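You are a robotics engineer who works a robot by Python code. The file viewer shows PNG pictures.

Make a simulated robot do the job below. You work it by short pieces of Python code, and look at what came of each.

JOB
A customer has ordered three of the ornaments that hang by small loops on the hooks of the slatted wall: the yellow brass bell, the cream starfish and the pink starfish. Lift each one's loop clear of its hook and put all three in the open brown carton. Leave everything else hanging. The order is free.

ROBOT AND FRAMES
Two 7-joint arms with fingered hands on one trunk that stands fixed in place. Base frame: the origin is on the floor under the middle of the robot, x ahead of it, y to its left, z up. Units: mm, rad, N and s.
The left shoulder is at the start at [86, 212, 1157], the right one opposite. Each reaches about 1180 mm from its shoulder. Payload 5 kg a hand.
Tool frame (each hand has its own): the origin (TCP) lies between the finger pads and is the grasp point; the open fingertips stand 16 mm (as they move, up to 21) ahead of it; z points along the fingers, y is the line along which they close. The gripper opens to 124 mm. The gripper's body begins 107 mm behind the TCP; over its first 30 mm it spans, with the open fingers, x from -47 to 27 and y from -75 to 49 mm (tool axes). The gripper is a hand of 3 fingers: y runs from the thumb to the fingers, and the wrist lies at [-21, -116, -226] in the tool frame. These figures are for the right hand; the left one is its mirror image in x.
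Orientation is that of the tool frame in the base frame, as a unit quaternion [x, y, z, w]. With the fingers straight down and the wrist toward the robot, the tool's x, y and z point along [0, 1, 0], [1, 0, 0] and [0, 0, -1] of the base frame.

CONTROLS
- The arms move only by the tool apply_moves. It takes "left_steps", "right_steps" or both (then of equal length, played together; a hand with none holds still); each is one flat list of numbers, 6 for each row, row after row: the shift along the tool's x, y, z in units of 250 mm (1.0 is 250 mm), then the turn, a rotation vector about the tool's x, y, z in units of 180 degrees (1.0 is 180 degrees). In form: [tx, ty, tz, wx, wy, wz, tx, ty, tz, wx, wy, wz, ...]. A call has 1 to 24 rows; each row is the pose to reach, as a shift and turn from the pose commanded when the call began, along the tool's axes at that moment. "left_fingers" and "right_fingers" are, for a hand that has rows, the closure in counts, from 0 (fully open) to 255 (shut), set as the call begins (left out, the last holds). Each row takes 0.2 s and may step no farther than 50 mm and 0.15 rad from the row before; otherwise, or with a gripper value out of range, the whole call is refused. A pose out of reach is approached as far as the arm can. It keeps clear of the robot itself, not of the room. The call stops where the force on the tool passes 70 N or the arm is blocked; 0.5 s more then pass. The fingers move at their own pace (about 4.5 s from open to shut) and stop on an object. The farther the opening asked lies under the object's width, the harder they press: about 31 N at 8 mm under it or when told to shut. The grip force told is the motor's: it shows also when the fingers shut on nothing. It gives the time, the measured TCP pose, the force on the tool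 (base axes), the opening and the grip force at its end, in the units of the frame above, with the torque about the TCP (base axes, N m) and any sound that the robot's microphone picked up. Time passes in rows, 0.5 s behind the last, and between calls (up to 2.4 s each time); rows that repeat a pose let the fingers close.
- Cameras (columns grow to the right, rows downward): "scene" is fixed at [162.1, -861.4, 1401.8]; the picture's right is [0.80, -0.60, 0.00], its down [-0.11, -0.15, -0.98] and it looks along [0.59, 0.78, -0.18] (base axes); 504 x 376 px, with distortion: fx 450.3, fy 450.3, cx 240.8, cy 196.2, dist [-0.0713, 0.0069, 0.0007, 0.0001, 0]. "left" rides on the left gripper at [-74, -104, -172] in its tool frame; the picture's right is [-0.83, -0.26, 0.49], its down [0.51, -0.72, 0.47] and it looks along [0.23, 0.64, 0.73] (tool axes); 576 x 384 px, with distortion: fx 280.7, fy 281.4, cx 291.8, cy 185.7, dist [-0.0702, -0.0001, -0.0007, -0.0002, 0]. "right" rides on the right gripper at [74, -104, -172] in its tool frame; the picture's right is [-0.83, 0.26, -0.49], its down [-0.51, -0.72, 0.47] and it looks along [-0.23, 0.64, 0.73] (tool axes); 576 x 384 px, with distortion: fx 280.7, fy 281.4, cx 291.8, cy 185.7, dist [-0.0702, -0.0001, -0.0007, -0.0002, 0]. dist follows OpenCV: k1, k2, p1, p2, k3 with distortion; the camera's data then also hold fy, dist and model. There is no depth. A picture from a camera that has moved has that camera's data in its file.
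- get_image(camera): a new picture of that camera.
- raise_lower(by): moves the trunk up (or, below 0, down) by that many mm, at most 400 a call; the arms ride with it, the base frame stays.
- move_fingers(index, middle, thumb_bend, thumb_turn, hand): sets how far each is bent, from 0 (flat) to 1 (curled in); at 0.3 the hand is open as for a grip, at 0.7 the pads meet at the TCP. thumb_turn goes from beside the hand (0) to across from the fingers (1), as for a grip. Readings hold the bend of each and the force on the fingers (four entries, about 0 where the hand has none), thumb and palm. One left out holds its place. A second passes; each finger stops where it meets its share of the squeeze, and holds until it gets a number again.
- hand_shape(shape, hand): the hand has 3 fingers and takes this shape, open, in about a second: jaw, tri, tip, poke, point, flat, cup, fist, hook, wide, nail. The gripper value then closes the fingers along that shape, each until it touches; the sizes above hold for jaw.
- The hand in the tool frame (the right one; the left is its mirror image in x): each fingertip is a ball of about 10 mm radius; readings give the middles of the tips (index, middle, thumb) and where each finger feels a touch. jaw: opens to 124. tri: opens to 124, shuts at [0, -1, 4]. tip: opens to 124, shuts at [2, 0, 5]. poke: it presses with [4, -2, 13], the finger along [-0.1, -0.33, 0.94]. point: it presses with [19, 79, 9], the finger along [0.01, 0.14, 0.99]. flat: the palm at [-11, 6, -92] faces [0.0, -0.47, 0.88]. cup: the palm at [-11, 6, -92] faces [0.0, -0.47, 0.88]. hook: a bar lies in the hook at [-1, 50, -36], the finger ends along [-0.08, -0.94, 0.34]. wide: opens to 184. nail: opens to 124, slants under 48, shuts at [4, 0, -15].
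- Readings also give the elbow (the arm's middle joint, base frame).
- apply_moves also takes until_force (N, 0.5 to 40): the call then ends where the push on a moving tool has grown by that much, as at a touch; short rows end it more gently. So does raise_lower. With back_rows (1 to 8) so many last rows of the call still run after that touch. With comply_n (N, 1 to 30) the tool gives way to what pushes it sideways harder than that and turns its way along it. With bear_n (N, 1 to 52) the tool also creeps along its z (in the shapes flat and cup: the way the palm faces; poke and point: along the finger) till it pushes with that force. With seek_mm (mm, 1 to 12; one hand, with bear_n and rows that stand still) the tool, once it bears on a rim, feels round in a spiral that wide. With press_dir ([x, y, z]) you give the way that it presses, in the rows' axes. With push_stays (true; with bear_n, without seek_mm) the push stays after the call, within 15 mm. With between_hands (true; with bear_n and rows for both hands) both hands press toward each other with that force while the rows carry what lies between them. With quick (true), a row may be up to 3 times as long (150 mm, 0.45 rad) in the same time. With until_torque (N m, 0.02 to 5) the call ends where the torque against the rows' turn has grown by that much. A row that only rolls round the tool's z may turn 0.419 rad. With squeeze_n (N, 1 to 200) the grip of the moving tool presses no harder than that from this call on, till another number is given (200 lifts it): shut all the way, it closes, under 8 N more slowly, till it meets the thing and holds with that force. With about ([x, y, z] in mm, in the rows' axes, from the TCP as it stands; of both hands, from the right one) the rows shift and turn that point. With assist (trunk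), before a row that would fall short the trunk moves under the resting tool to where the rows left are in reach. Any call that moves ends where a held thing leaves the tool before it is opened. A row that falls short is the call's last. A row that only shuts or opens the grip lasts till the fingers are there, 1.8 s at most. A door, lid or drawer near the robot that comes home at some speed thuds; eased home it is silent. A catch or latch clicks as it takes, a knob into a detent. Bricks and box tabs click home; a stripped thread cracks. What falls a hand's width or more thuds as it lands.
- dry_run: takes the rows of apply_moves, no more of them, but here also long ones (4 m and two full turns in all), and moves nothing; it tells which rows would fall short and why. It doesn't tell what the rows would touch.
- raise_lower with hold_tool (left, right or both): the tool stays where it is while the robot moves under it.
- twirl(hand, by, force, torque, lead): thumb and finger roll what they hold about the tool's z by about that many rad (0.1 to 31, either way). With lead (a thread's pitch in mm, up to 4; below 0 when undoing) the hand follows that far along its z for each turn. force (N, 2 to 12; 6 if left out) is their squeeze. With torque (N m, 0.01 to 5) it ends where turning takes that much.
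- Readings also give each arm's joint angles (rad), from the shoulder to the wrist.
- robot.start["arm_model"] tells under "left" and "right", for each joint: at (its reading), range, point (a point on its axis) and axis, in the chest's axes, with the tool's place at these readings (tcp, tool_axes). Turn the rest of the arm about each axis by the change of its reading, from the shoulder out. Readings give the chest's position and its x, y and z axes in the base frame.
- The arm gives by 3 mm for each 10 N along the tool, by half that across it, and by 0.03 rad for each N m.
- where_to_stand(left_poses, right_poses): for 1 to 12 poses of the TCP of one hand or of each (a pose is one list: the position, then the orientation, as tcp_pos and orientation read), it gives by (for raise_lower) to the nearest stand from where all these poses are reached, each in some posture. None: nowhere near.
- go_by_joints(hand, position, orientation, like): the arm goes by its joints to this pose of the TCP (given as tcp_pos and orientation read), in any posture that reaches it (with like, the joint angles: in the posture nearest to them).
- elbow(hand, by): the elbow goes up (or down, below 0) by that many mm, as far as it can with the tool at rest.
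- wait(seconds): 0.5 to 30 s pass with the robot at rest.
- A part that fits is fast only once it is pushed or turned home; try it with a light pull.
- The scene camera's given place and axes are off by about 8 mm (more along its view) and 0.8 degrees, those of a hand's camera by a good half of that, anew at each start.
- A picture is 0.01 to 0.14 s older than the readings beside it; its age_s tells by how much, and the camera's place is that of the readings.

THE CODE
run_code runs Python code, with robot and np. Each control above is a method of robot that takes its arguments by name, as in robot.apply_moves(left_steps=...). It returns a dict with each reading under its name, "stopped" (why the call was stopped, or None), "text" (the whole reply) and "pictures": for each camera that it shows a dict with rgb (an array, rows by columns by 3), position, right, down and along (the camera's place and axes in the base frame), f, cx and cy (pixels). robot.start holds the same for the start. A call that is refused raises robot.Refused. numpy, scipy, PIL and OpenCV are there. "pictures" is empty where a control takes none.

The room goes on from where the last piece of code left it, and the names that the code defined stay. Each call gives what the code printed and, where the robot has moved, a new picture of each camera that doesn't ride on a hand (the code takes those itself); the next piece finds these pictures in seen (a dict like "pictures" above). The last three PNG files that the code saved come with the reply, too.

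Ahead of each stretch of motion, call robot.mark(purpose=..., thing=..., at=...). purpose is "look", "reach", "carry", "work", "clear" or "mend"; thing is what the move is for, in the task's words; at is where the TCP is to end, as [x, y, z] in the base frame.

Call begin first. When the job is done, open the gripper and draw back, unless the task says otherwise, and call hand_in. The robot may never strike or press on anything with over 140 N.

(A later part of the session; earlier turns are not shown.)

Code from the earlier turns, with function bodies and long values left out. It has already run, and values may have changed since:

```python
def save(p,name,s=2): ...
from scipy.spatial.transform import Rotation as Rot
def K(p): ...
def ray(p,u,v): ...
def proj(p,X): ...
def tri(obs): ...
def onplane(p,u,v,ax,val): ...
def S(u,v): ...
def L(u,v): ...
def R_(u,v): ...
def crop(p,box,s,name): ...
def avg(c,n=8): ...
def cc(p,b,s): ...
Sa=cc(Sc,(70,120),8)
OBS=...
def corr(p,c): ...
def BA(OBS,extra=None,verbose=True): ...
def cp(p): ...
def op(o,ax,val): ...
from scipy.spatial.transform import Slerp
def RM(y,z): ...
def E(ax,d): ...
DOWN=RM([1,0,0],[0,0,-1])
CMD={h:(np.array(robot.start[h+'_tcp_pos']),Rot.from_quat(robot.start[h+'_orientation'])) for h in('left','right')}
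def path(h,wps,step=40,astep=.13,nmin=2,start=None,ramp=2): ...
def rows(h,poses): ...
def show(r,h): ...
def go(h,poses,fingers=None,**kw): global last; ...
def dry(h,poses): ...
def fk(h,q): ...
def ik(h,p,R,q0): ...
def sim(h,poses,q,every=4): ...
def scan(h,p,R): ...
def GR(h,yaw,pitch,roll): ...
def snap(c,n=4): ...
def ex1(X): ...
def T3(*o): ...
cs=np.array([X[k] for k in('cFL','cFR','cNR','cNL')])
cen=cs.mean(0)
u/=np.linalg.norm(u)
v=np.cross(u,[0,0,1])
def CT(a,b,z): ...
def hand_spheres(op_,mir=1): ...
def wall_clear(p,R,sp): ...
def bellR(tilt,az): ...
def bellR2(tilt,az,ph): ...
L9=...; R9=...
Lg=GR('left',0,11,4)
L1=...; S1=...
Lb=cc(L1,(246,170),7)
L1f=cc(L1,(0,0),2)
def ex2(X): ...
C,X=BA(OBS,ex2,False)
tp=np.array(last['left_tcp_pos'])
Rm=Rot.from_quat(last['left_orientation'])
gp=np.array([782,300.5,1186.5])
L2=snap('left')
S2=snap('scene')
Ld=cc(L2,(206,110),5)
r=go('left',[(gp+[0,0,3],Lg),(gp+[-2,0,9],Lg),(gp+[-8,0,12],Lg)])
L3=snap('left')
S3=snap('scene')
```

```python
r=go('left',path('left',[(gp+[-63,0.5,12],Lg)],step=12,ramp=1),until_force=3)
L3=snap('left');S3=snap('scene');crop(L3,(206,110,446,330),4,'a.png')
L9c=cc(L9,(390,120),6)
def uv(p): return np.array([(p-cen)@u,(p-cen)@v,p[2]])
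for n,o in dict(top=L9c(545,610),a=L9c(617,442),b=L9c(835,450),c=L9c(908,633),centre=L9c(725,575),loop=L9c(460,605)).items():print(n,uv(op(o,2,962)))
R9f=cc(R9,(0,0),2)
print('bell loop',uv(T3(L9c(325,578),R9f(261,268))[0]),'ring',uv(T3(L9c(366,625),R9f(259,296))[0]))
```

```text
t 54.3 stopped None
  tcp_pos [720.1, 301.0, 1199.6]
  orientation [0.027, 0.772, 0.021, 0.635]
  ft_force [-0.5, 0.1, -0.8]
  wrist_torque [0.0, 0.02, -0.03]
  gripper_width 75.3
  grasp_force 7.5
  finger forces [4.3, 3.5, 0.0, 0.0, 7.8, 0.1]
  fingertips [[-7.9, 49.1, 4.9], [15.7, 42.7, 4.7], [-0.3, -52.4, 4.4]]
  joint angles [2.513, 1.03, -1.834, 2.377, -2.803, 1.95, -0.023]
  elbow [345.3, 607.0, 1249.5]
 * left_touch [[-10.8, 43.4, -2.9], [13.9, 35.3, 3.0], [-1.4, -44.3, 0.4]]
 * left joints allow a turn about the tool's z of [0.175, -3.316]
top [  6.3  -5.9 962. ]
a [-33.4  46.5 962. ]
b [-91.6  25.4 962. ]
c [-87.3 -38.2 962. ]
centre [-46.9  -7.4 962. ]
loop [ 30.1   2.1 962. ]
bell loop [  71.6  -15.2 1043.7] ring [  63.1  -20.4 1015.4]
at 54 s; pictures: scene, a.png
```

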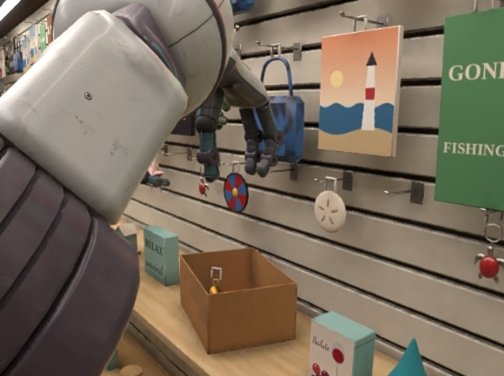

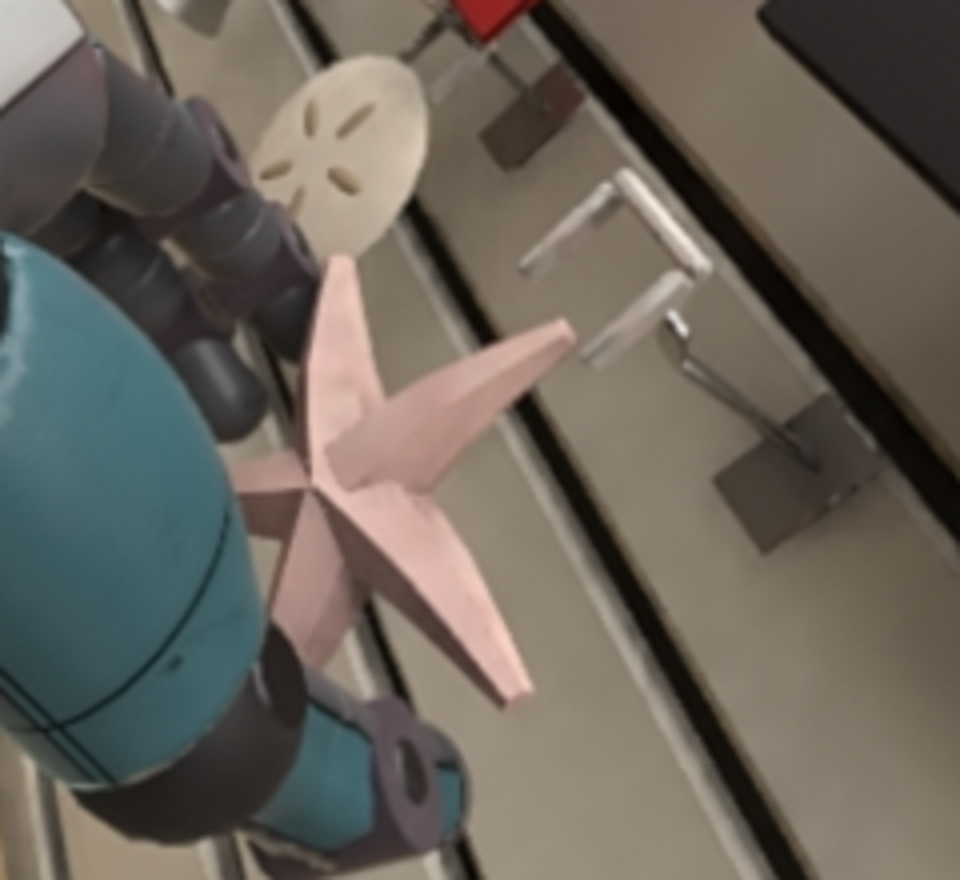

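```python
Lp=E('z',-15)*DOWN;mid=Slerp([0,1],Rot.concatenate([Lg,Lp]));plp=CT(-16,-8,985)
pa=path('left',[([694,245,1200],mid(.18)),([668,-100,1150],mid(.88)),(CT(-16,-8,1105),Lp)],step=34,astep=.125)
t=robot.dry_run(left_steps=rows('left',pa[1::2]+[pa[-1],(CT(-16,-8,970),Lp)]))['text'];print(len(pa),t)
spl=hand_spheres(78,-1);spl=(np.r_[spl[0],[[-82,0,-16]]],np.r_[spl[1],14])
for p,R in pa[::2]:
    W=p+R.apply(spl[0]);i=(W[:,0]+spl[1]).argmax();print(p,W[i]+[spl[1][i],0,0],W[-1])
```

```text
19 every row is in reach
left fingertips at the last pose, as now bent (base frame): [[714.0, -169.0, 966.0], [713.0, -144.0, 966.0], [618.0, -135.0, 967.0]]
[ 715.8  295.6 1198.9] [ 734.5  343.4 1210.1] [ 717.1  287.9 1282.1]
[ 700.4  266.4 1199.9] [ 726.9  310.9 1215.3] [ 707.9  248.4 1281.2]
[ 690.4  223.5 1199.7] [ 726.   262.  1218.5] [ 702.9  192.7 1276.4]
[ 683.5  170.3 1196.9] [ 727.3  201.  1217.2] [ 698.2  126.9 1266.8]
[ 677.7  110.2 1191.4] [ 728.9  142.1 1231.2] [ 691.5   55.1 1252.7]
[ 673.1   46.9 1183. ] [ 733.2   66.  1221.4] [ 683.2  -18.2 1234.4]
[ 669.9  -16.  1171.8] [ 736.3  -10.6 1206.1] [ 673.5  -88.7 1212.7]
[ 668.2  -74.5 1157.7] [ 740.7  -44.5 1206.5] [ 663.2 -152.2 1188.1]
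[ 668.1 -125.2 1131.1] [ 749.7 -112.5 1175.6] [ 652.5 -204.7 1151.7]
[ 668.4 -148.2 1105. ] [ 753.2 -144.4 1146. ] [ 647.2 -227.4 1121. ]
at 54 s; pictures: scene
```

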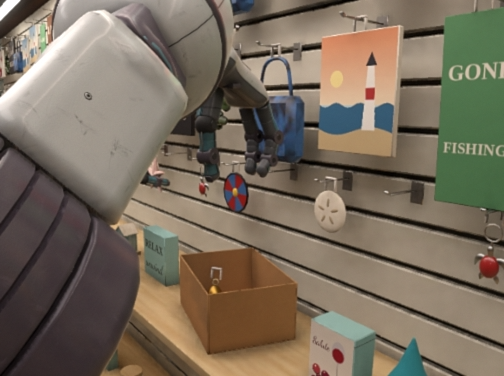

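```python
robot.mark(purpose='carry',thing='pink starfish',at=plp.tolist())
r=go('left',pa)
L4=snap('left');S4=snap('scene');R10=snap('right');save(L4,'a.png',2);crop(S4,(150,170,350,370),6,'b.png');save(R10,'c.png',2)
print((proj(cp(L4),cs)+.5)*2,(proj(cp(R10),cs)+.5)*2)
```

```text
t 58.6 stopped None
  tcp_pos [668.4, -148.2, 1106.0]
  orientation [0.795, 0.607, -0.001, 0.001]
  ft_force [-0.4, 0.4, -0.4]
  wrist_torque [0.02, -0.02, -0.01]
  gripper_width 75.3
  grasp_force 7.9
  finger forces [4.3, 3.5, 0.0, 0.0, 7.8, 0.0]
  fingertips [[-7.9, 49.1, 4.9], [15.7, 42.7, 4.7], [-0.3, -52.4, 4.4]]
  joint angles [2.587, 0.347, -1.679, 1.901, -1.787, 1.309, -1.778]
  elbow [507.2, 341.6, 1354.0]
 * left_touch [[-10.4, 44.1, -2.7], [13.6, 34.2, 2.3], [-2.3, -43.9, -0.7]]
 * left joints allow a turn about the tool's z of [0.873, -5.411]
[[382.9 460.1]
 [735.9 252.5]
 [963.4 594. ]
 [396.5 801.1]] [[345.  182.2]
 [492.3 375.9]
 [313.4 481.4]
 [144.1 229.5]]
at 59 s; pictures: scene, a.png, b.png, c.png
```

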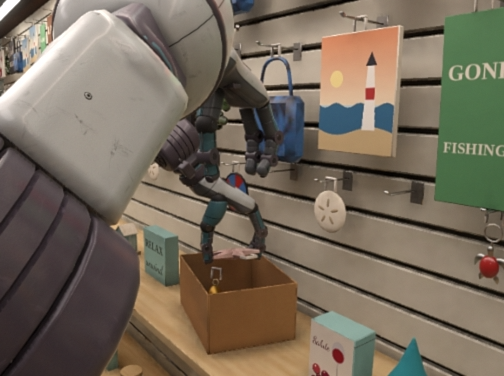

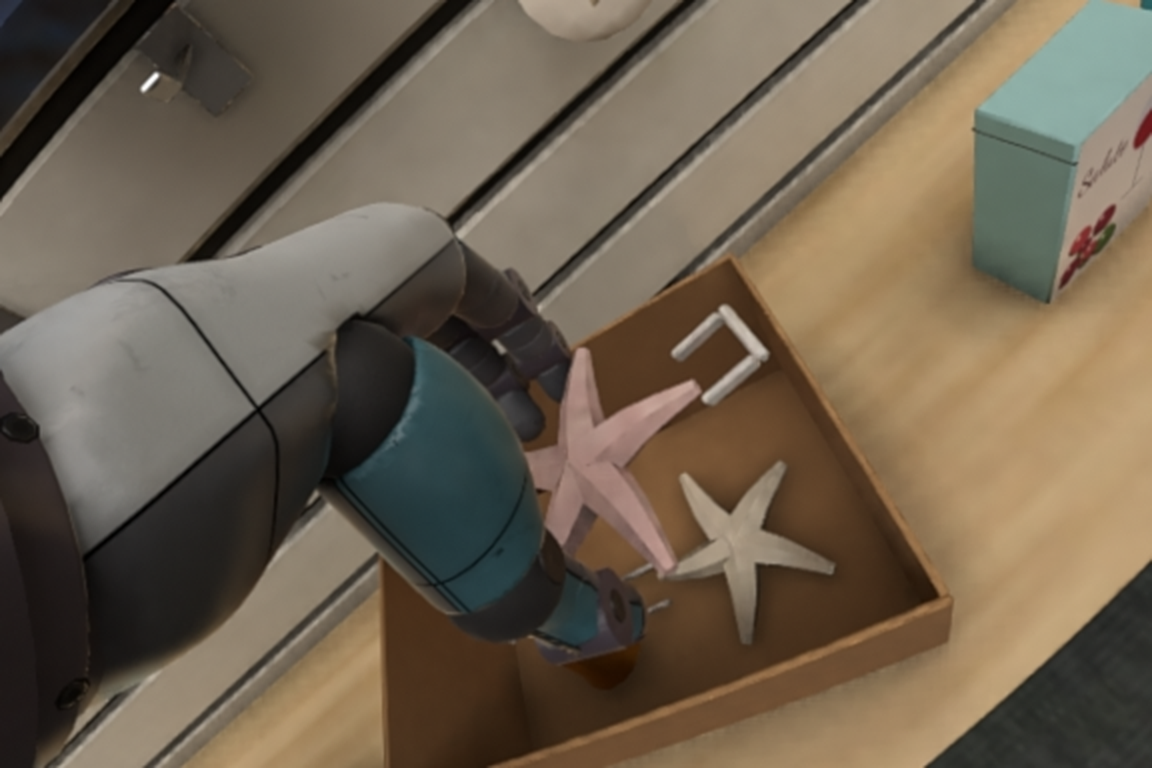

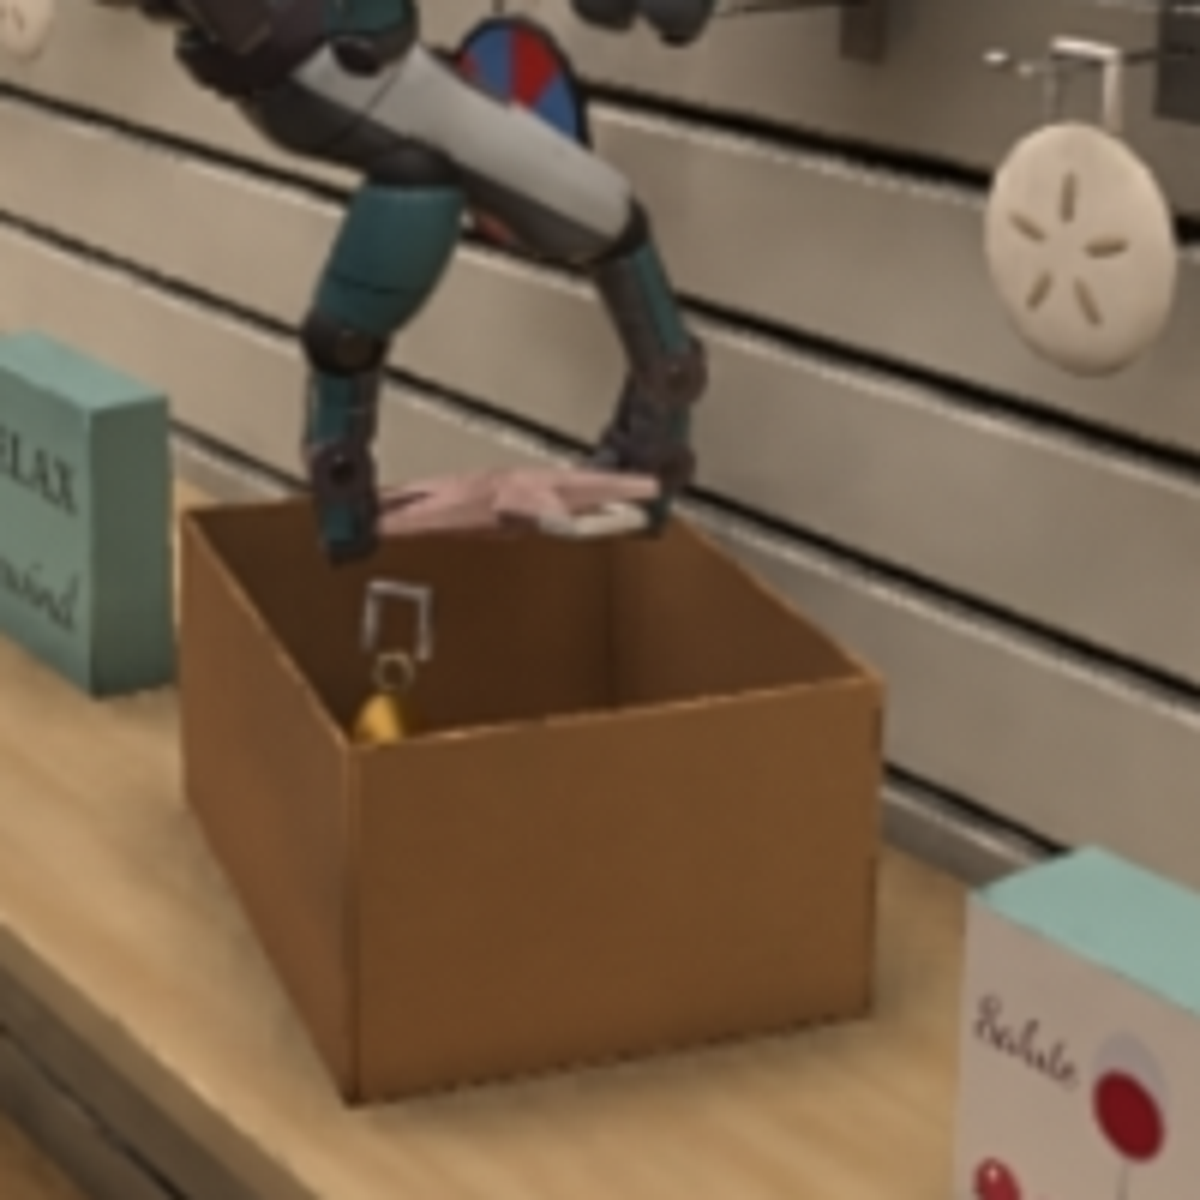

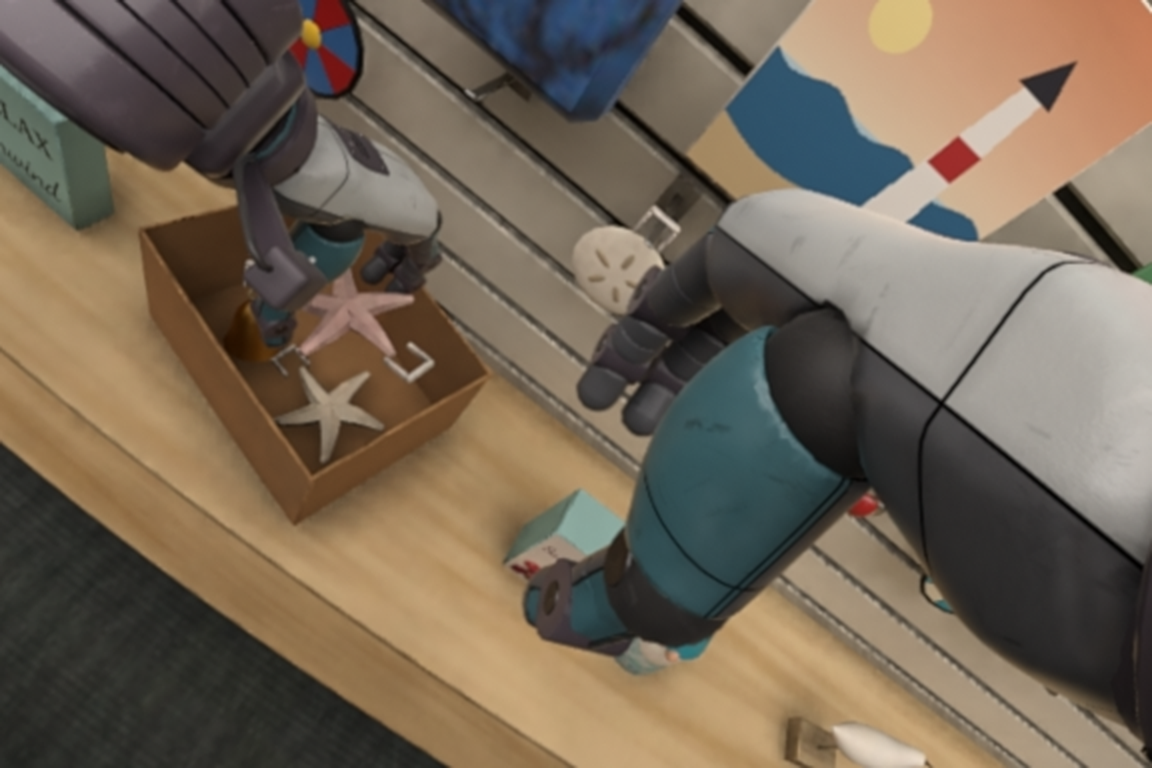

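```python
r=go('left',path('left',[(CT(-13,-7,1003),Lp)],step=22))
if not r['stopped'] and np.linalg.norm(r['left_ft_force'])<3:
    r=go('left',[(CT(-13,-7,z),Lp) for z in(999,995,991,988,985,982,979,976,973,970,967)],until_force=1.5)
L5=snap('left');R10=snap('right');save(L5,'a.png',2);crop(R10,(50,70,270,280),5,'c.png')
```

```text
t 60.3 stopped None
  tcp_pos [671.3, -145.8, 1003.2]
  orientation [0.795, 0.607, -0.002, 0.001]
  ft_force [-0.3, -0.5, -0.1]
  wrist_torque [-0.01, 0.01, 0.0]
  gripper_width 75.3
  grasp_force 8.4
  finger forces [4.3, 3.5, 0.1, 0.0, 7.7, 0.0]
  fingertips [[-7.9, 49.1, 4.9], [15.7, 42.7, 4.7], [-0.3, -52.4, 4.4]]
  joint angles [2.482, 0.344, -1.775, 1.96, -1.957, 1.246, -1.672]
  elbow [524.6, 341.2, 1303.2]
 * left_touch [[-11.2, 44.4, -3.5], [13.7, 34.6, 3.3], [-2.0, -43.5, 0.1]]
 * left joints allow a turn about the tool's z of [0.873, -5.411]
t 62.6 stopped stopped in row 9 (left hand): the force on the tool changed by as much as was asked; the commanded pose now lies on the row's line, as far along as the tool got
  tcp_pos [671.2, -147.8, 980.1]
  orientation [0.795, 0.607, -0.002, 0.001]
  ft_force [-0.6, -0.4, -0.3]
  wrist_torque [0.0, 0.01, 0.0]
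  gripper_width 74.8
  grasp_force 8.4
  finger forces [4.0, 4.1, 0.0, 0.0, 7.9, 0.0]
  fingertips [[-6.7, 48.9, 5.4], [16.0, 41.7, 4.7], [0.3, -51.9, 2.8]]
  joint angles [2.45, 0.339, -1.794, 1.967, -2.002, 1.237, -1.649]
  elbow [529.6, 336.3, 1289.6]
 * left_touch [[-10.0, 43.4, -4.8], [13.0, 34.6, 2.3], [-2.0, -43.8, -0.3]]
 * left joints allow a turn about the tool's z of [0.873, -5.411]
 * stopped in row 9 (left hand) the force on the tool changed by as much as was asked; the commanded pose now lies on the row's line, as far along as the tool got
at 63 s; pictures: scene, a.png, c.png
```

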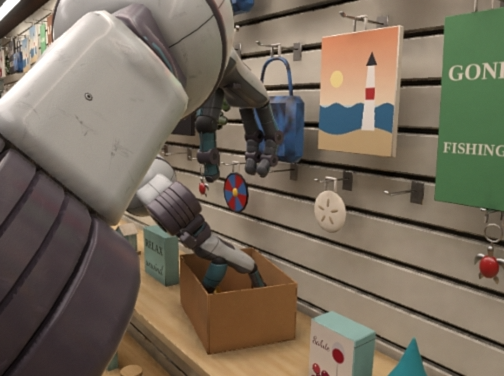

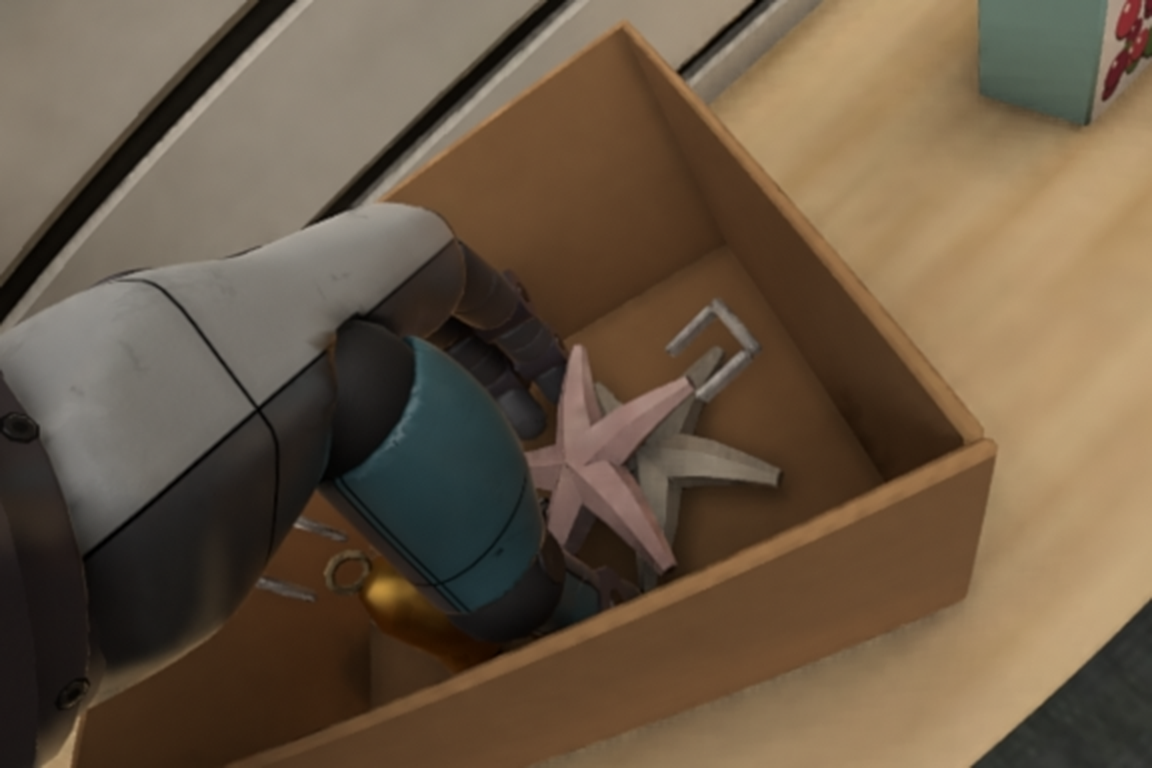

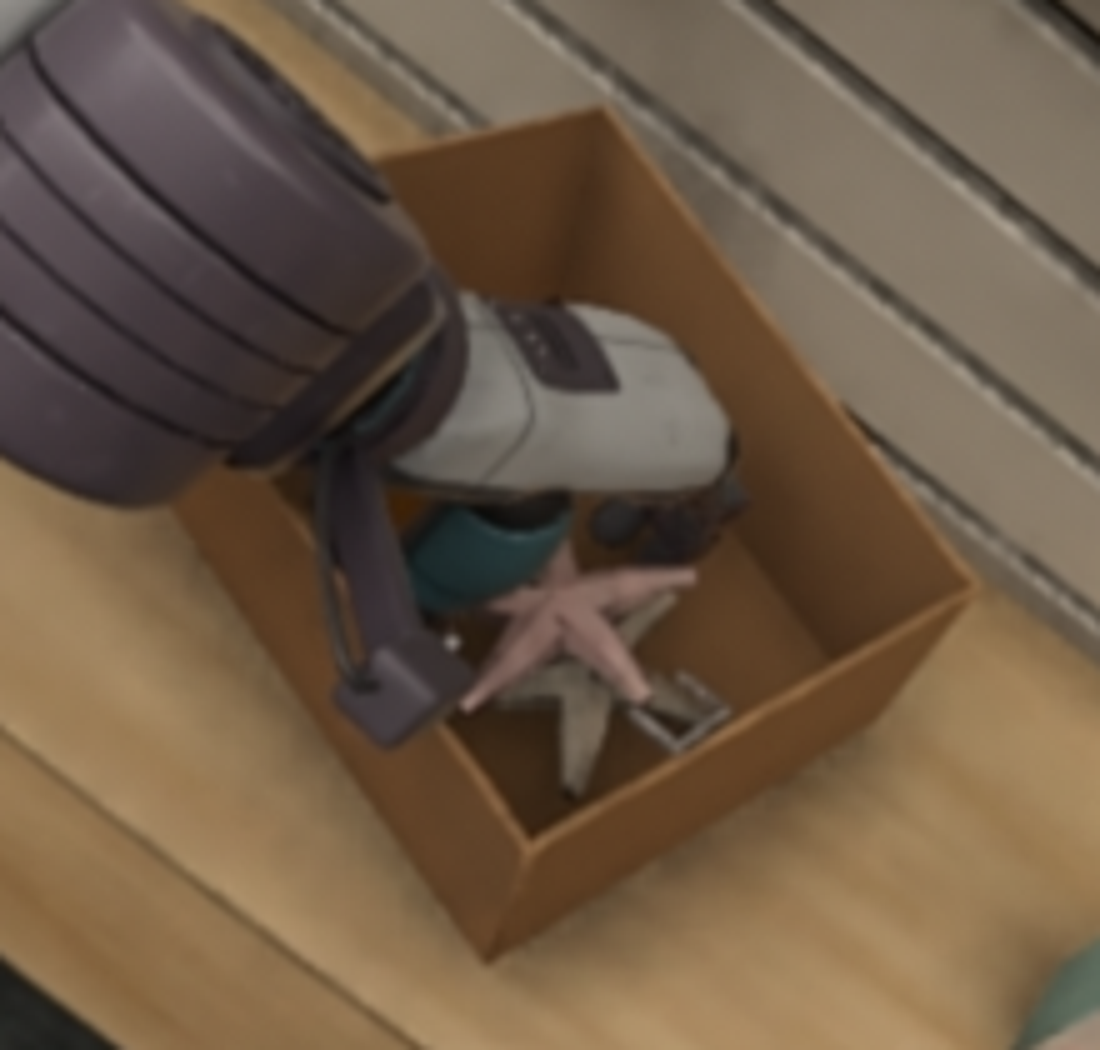

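```python
p0=CMD['left'][0];CMD['left']=(p0,Lp)
robot.mark(purpose='clear',thing='pink starfish',at=[570,60,1260])
r=go('left',[(p0,Lp)],fingers=68)
L5=snap('left');save(L5,'a.png',2)
```

```text
t 64.0 stopped None
  tcp_pos [671.2, -147.7, 980.4]
  orientation [0.795, 0.607, -0.001, 0.002]
  ft_force [0.1, 0.7, -0.6]
  wrist_torque [-0.01, 0.02, 0.0]
  gripper_width 90.0
  grasp_force 0.0
  finger forces [0.1, 0.0, 0.0, 0.0, 0.1, 0.1]
  fingertips [[-8.3, 54.9, 4.7], [15.4, 55.0, 4.2], [0.4, -57.6, 3.1]]
  joint angles [2.45, 0.339, -1.794, 1.967, -2.002, 1.237, -1.649]
  elbow [529.6, 336.3, 1289.6]
 * left_mean force [-0.11, 0.17, -0.12]
 * right_mean force [-0.21, 0.18, -0.19]
 * left joints allow a turn about the tool's z of [0.873, -5.411]
at 64 s; pictures: scene, a.png
```

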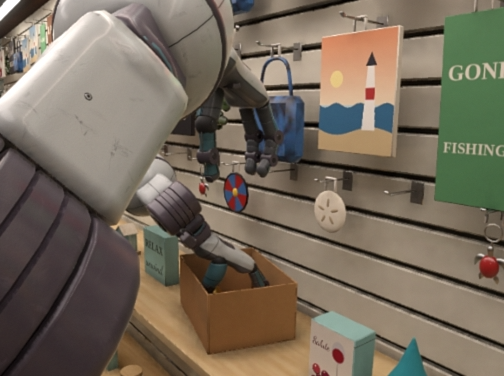

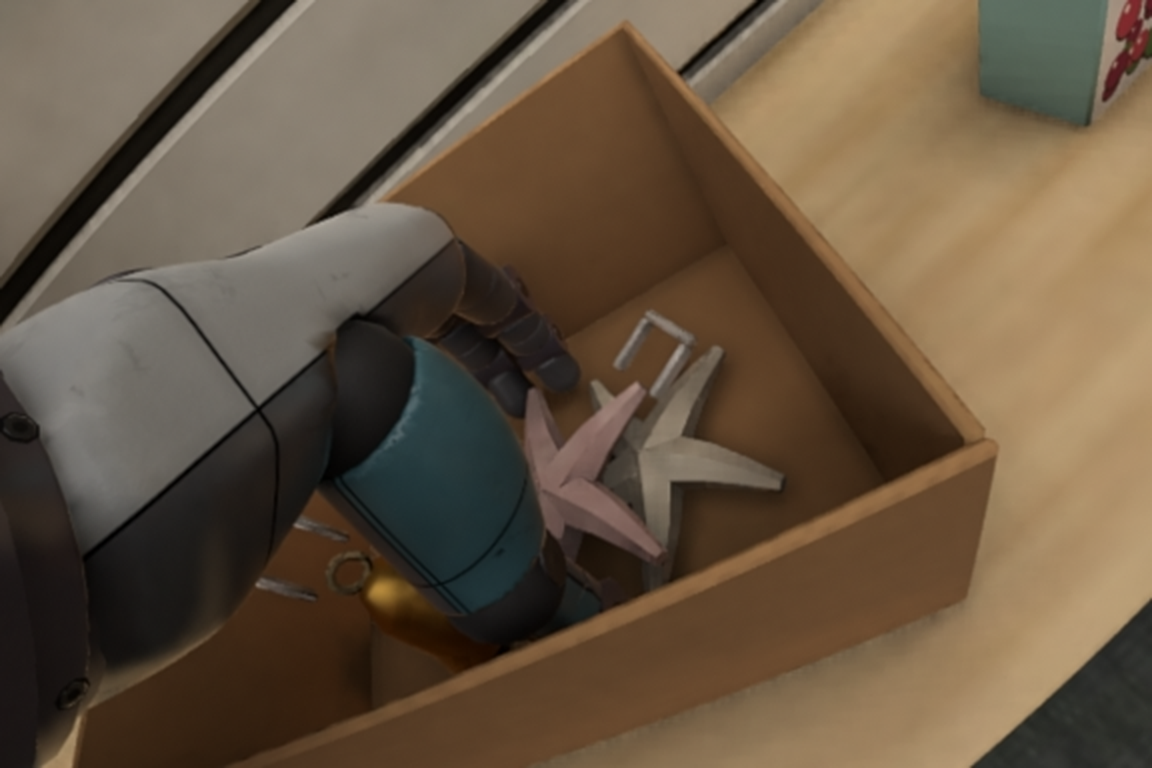

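```python
r=go('left',path('left',[(CT(-13,-7,1110),Lp)],step=30))
pa=path('left',[([570,60,1260],Lp)],step=42)
t=robot.dry_run(left_steps=rows('left',pa))['text'];print(t)
if not r['stopped'] and max(r['left_finger forces'])<.3 and t.startswith('every'):
    r=go('left',pa,fingers=0,right_steps=[0.]*(6*len(pa)),right_fingers=0)
print(r['right_gripper_width'])
L6=snap('left');R11=snap('right');S11=snap('scene');save(L6,'a.png',2);save(R11,'b.png',2);save(S11,'c.png',3)
```

```text
t 65.8 stopped None
  tcp_pos [669.8, -143.7, 1110.4]
  orientation [0.795, 0.607, -0.001, 0.002]
  ft_force [-0.1, 0.7, 0.0]
  wrist_torque [0.03, 0.02, 0.04]
  gripper_width 89.6
  grasp_force 0.1
  finger forces [0.0, 0.0, 0.0, 0.0, 0.0, 0.0]
  fingertips [[-8.3, 54.9, 4.7], [15.4, 55.0, 4.2], [0.4, -57.6, 3.1]]
  joint angles [2.587, 0.36, -1.67, 1.904, -1.784, 1.312, -1.789]
  elbow [507.4, 348.5, 1354.1]
 * left joints allow a turn about the tool's z of [0.873, -5.411]
every row is in reach
left fingertips at the last pose, as now bent (base frame): [[620.0, 40.0, 1254.0], [626.0, 62.0, 1255.0], [514.0, 77.0, 1256.0]]
t 68.0 stopped None
  tcp_pos [567.4, 60.8, 1260.3]
  orientation [0.794, 0.608, -0.001, 0.003]
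  ft_force [0.4, -0.7, 0.1]
  wrist_torque [-0.01, -0.01, 0.01]
  gripper_width 118.2
  grasp_force 0.0
  finger forces [0.1, 0.1, 0.1, 0.1, 0.1, 0.0]
  fingertips [[-8.4, 71.0, 4.2], [15.5, 71.0, 4.7], [0.3, -72.7, 2.6]]
  joint angles [2.674, 0.796, -1.358, 2.135, -1.511, 1.571, -2.014]
  elbow [390.0, 529.7, 1347.3]
 * left joints allow a turn about the tool's z of [0.873, -1.222]
 * right joints allow a turn about the tool's z of [2.094, -0.349]
118.9
at 68 s; pictures: scene, a.png, b.png, c.png
```

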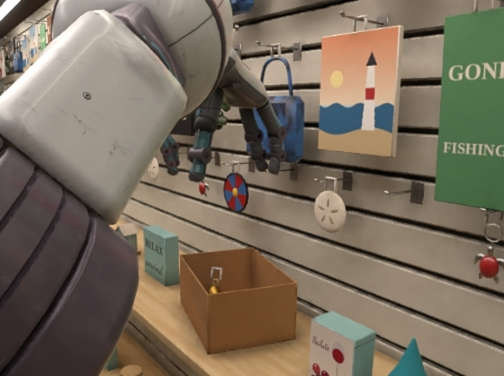

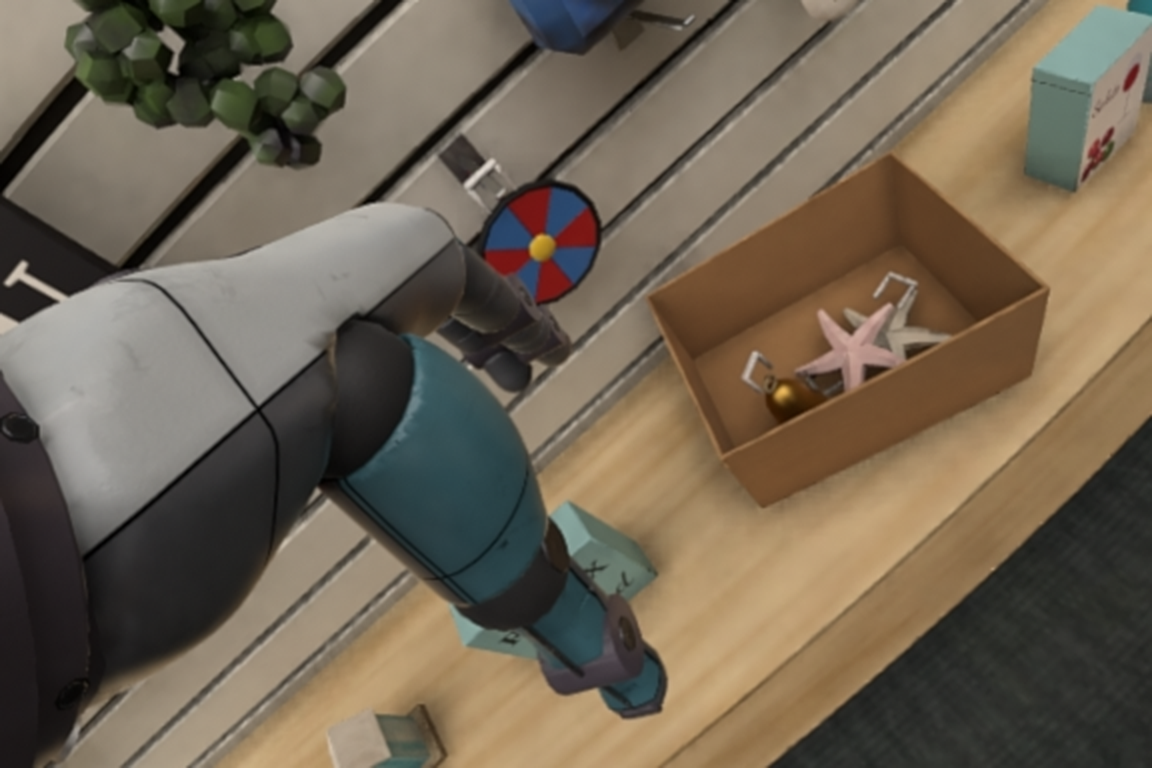

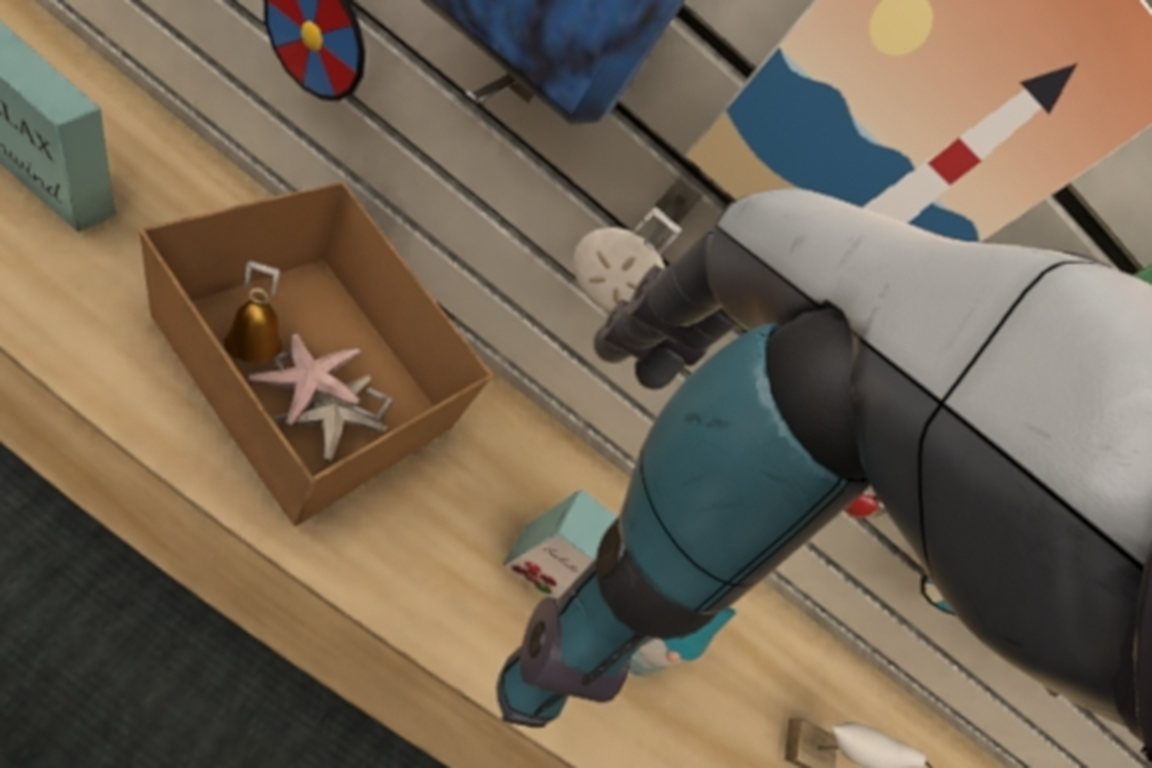

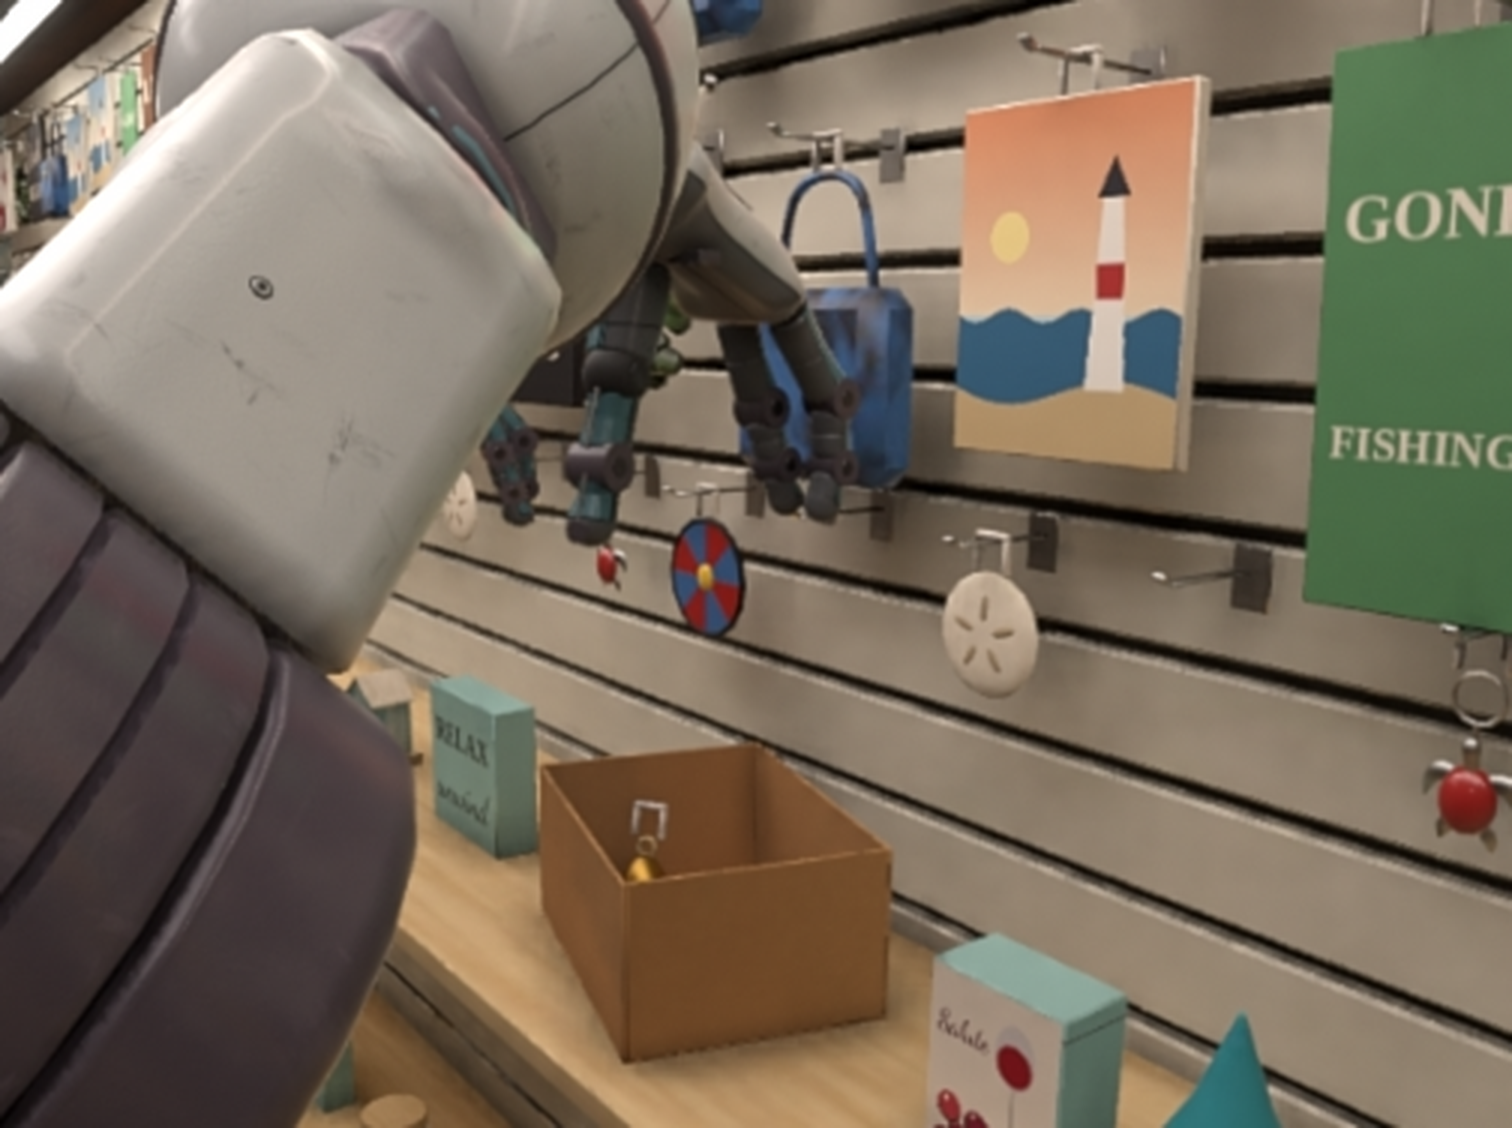

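Request:
hand_in()

```text
Handed in.
```

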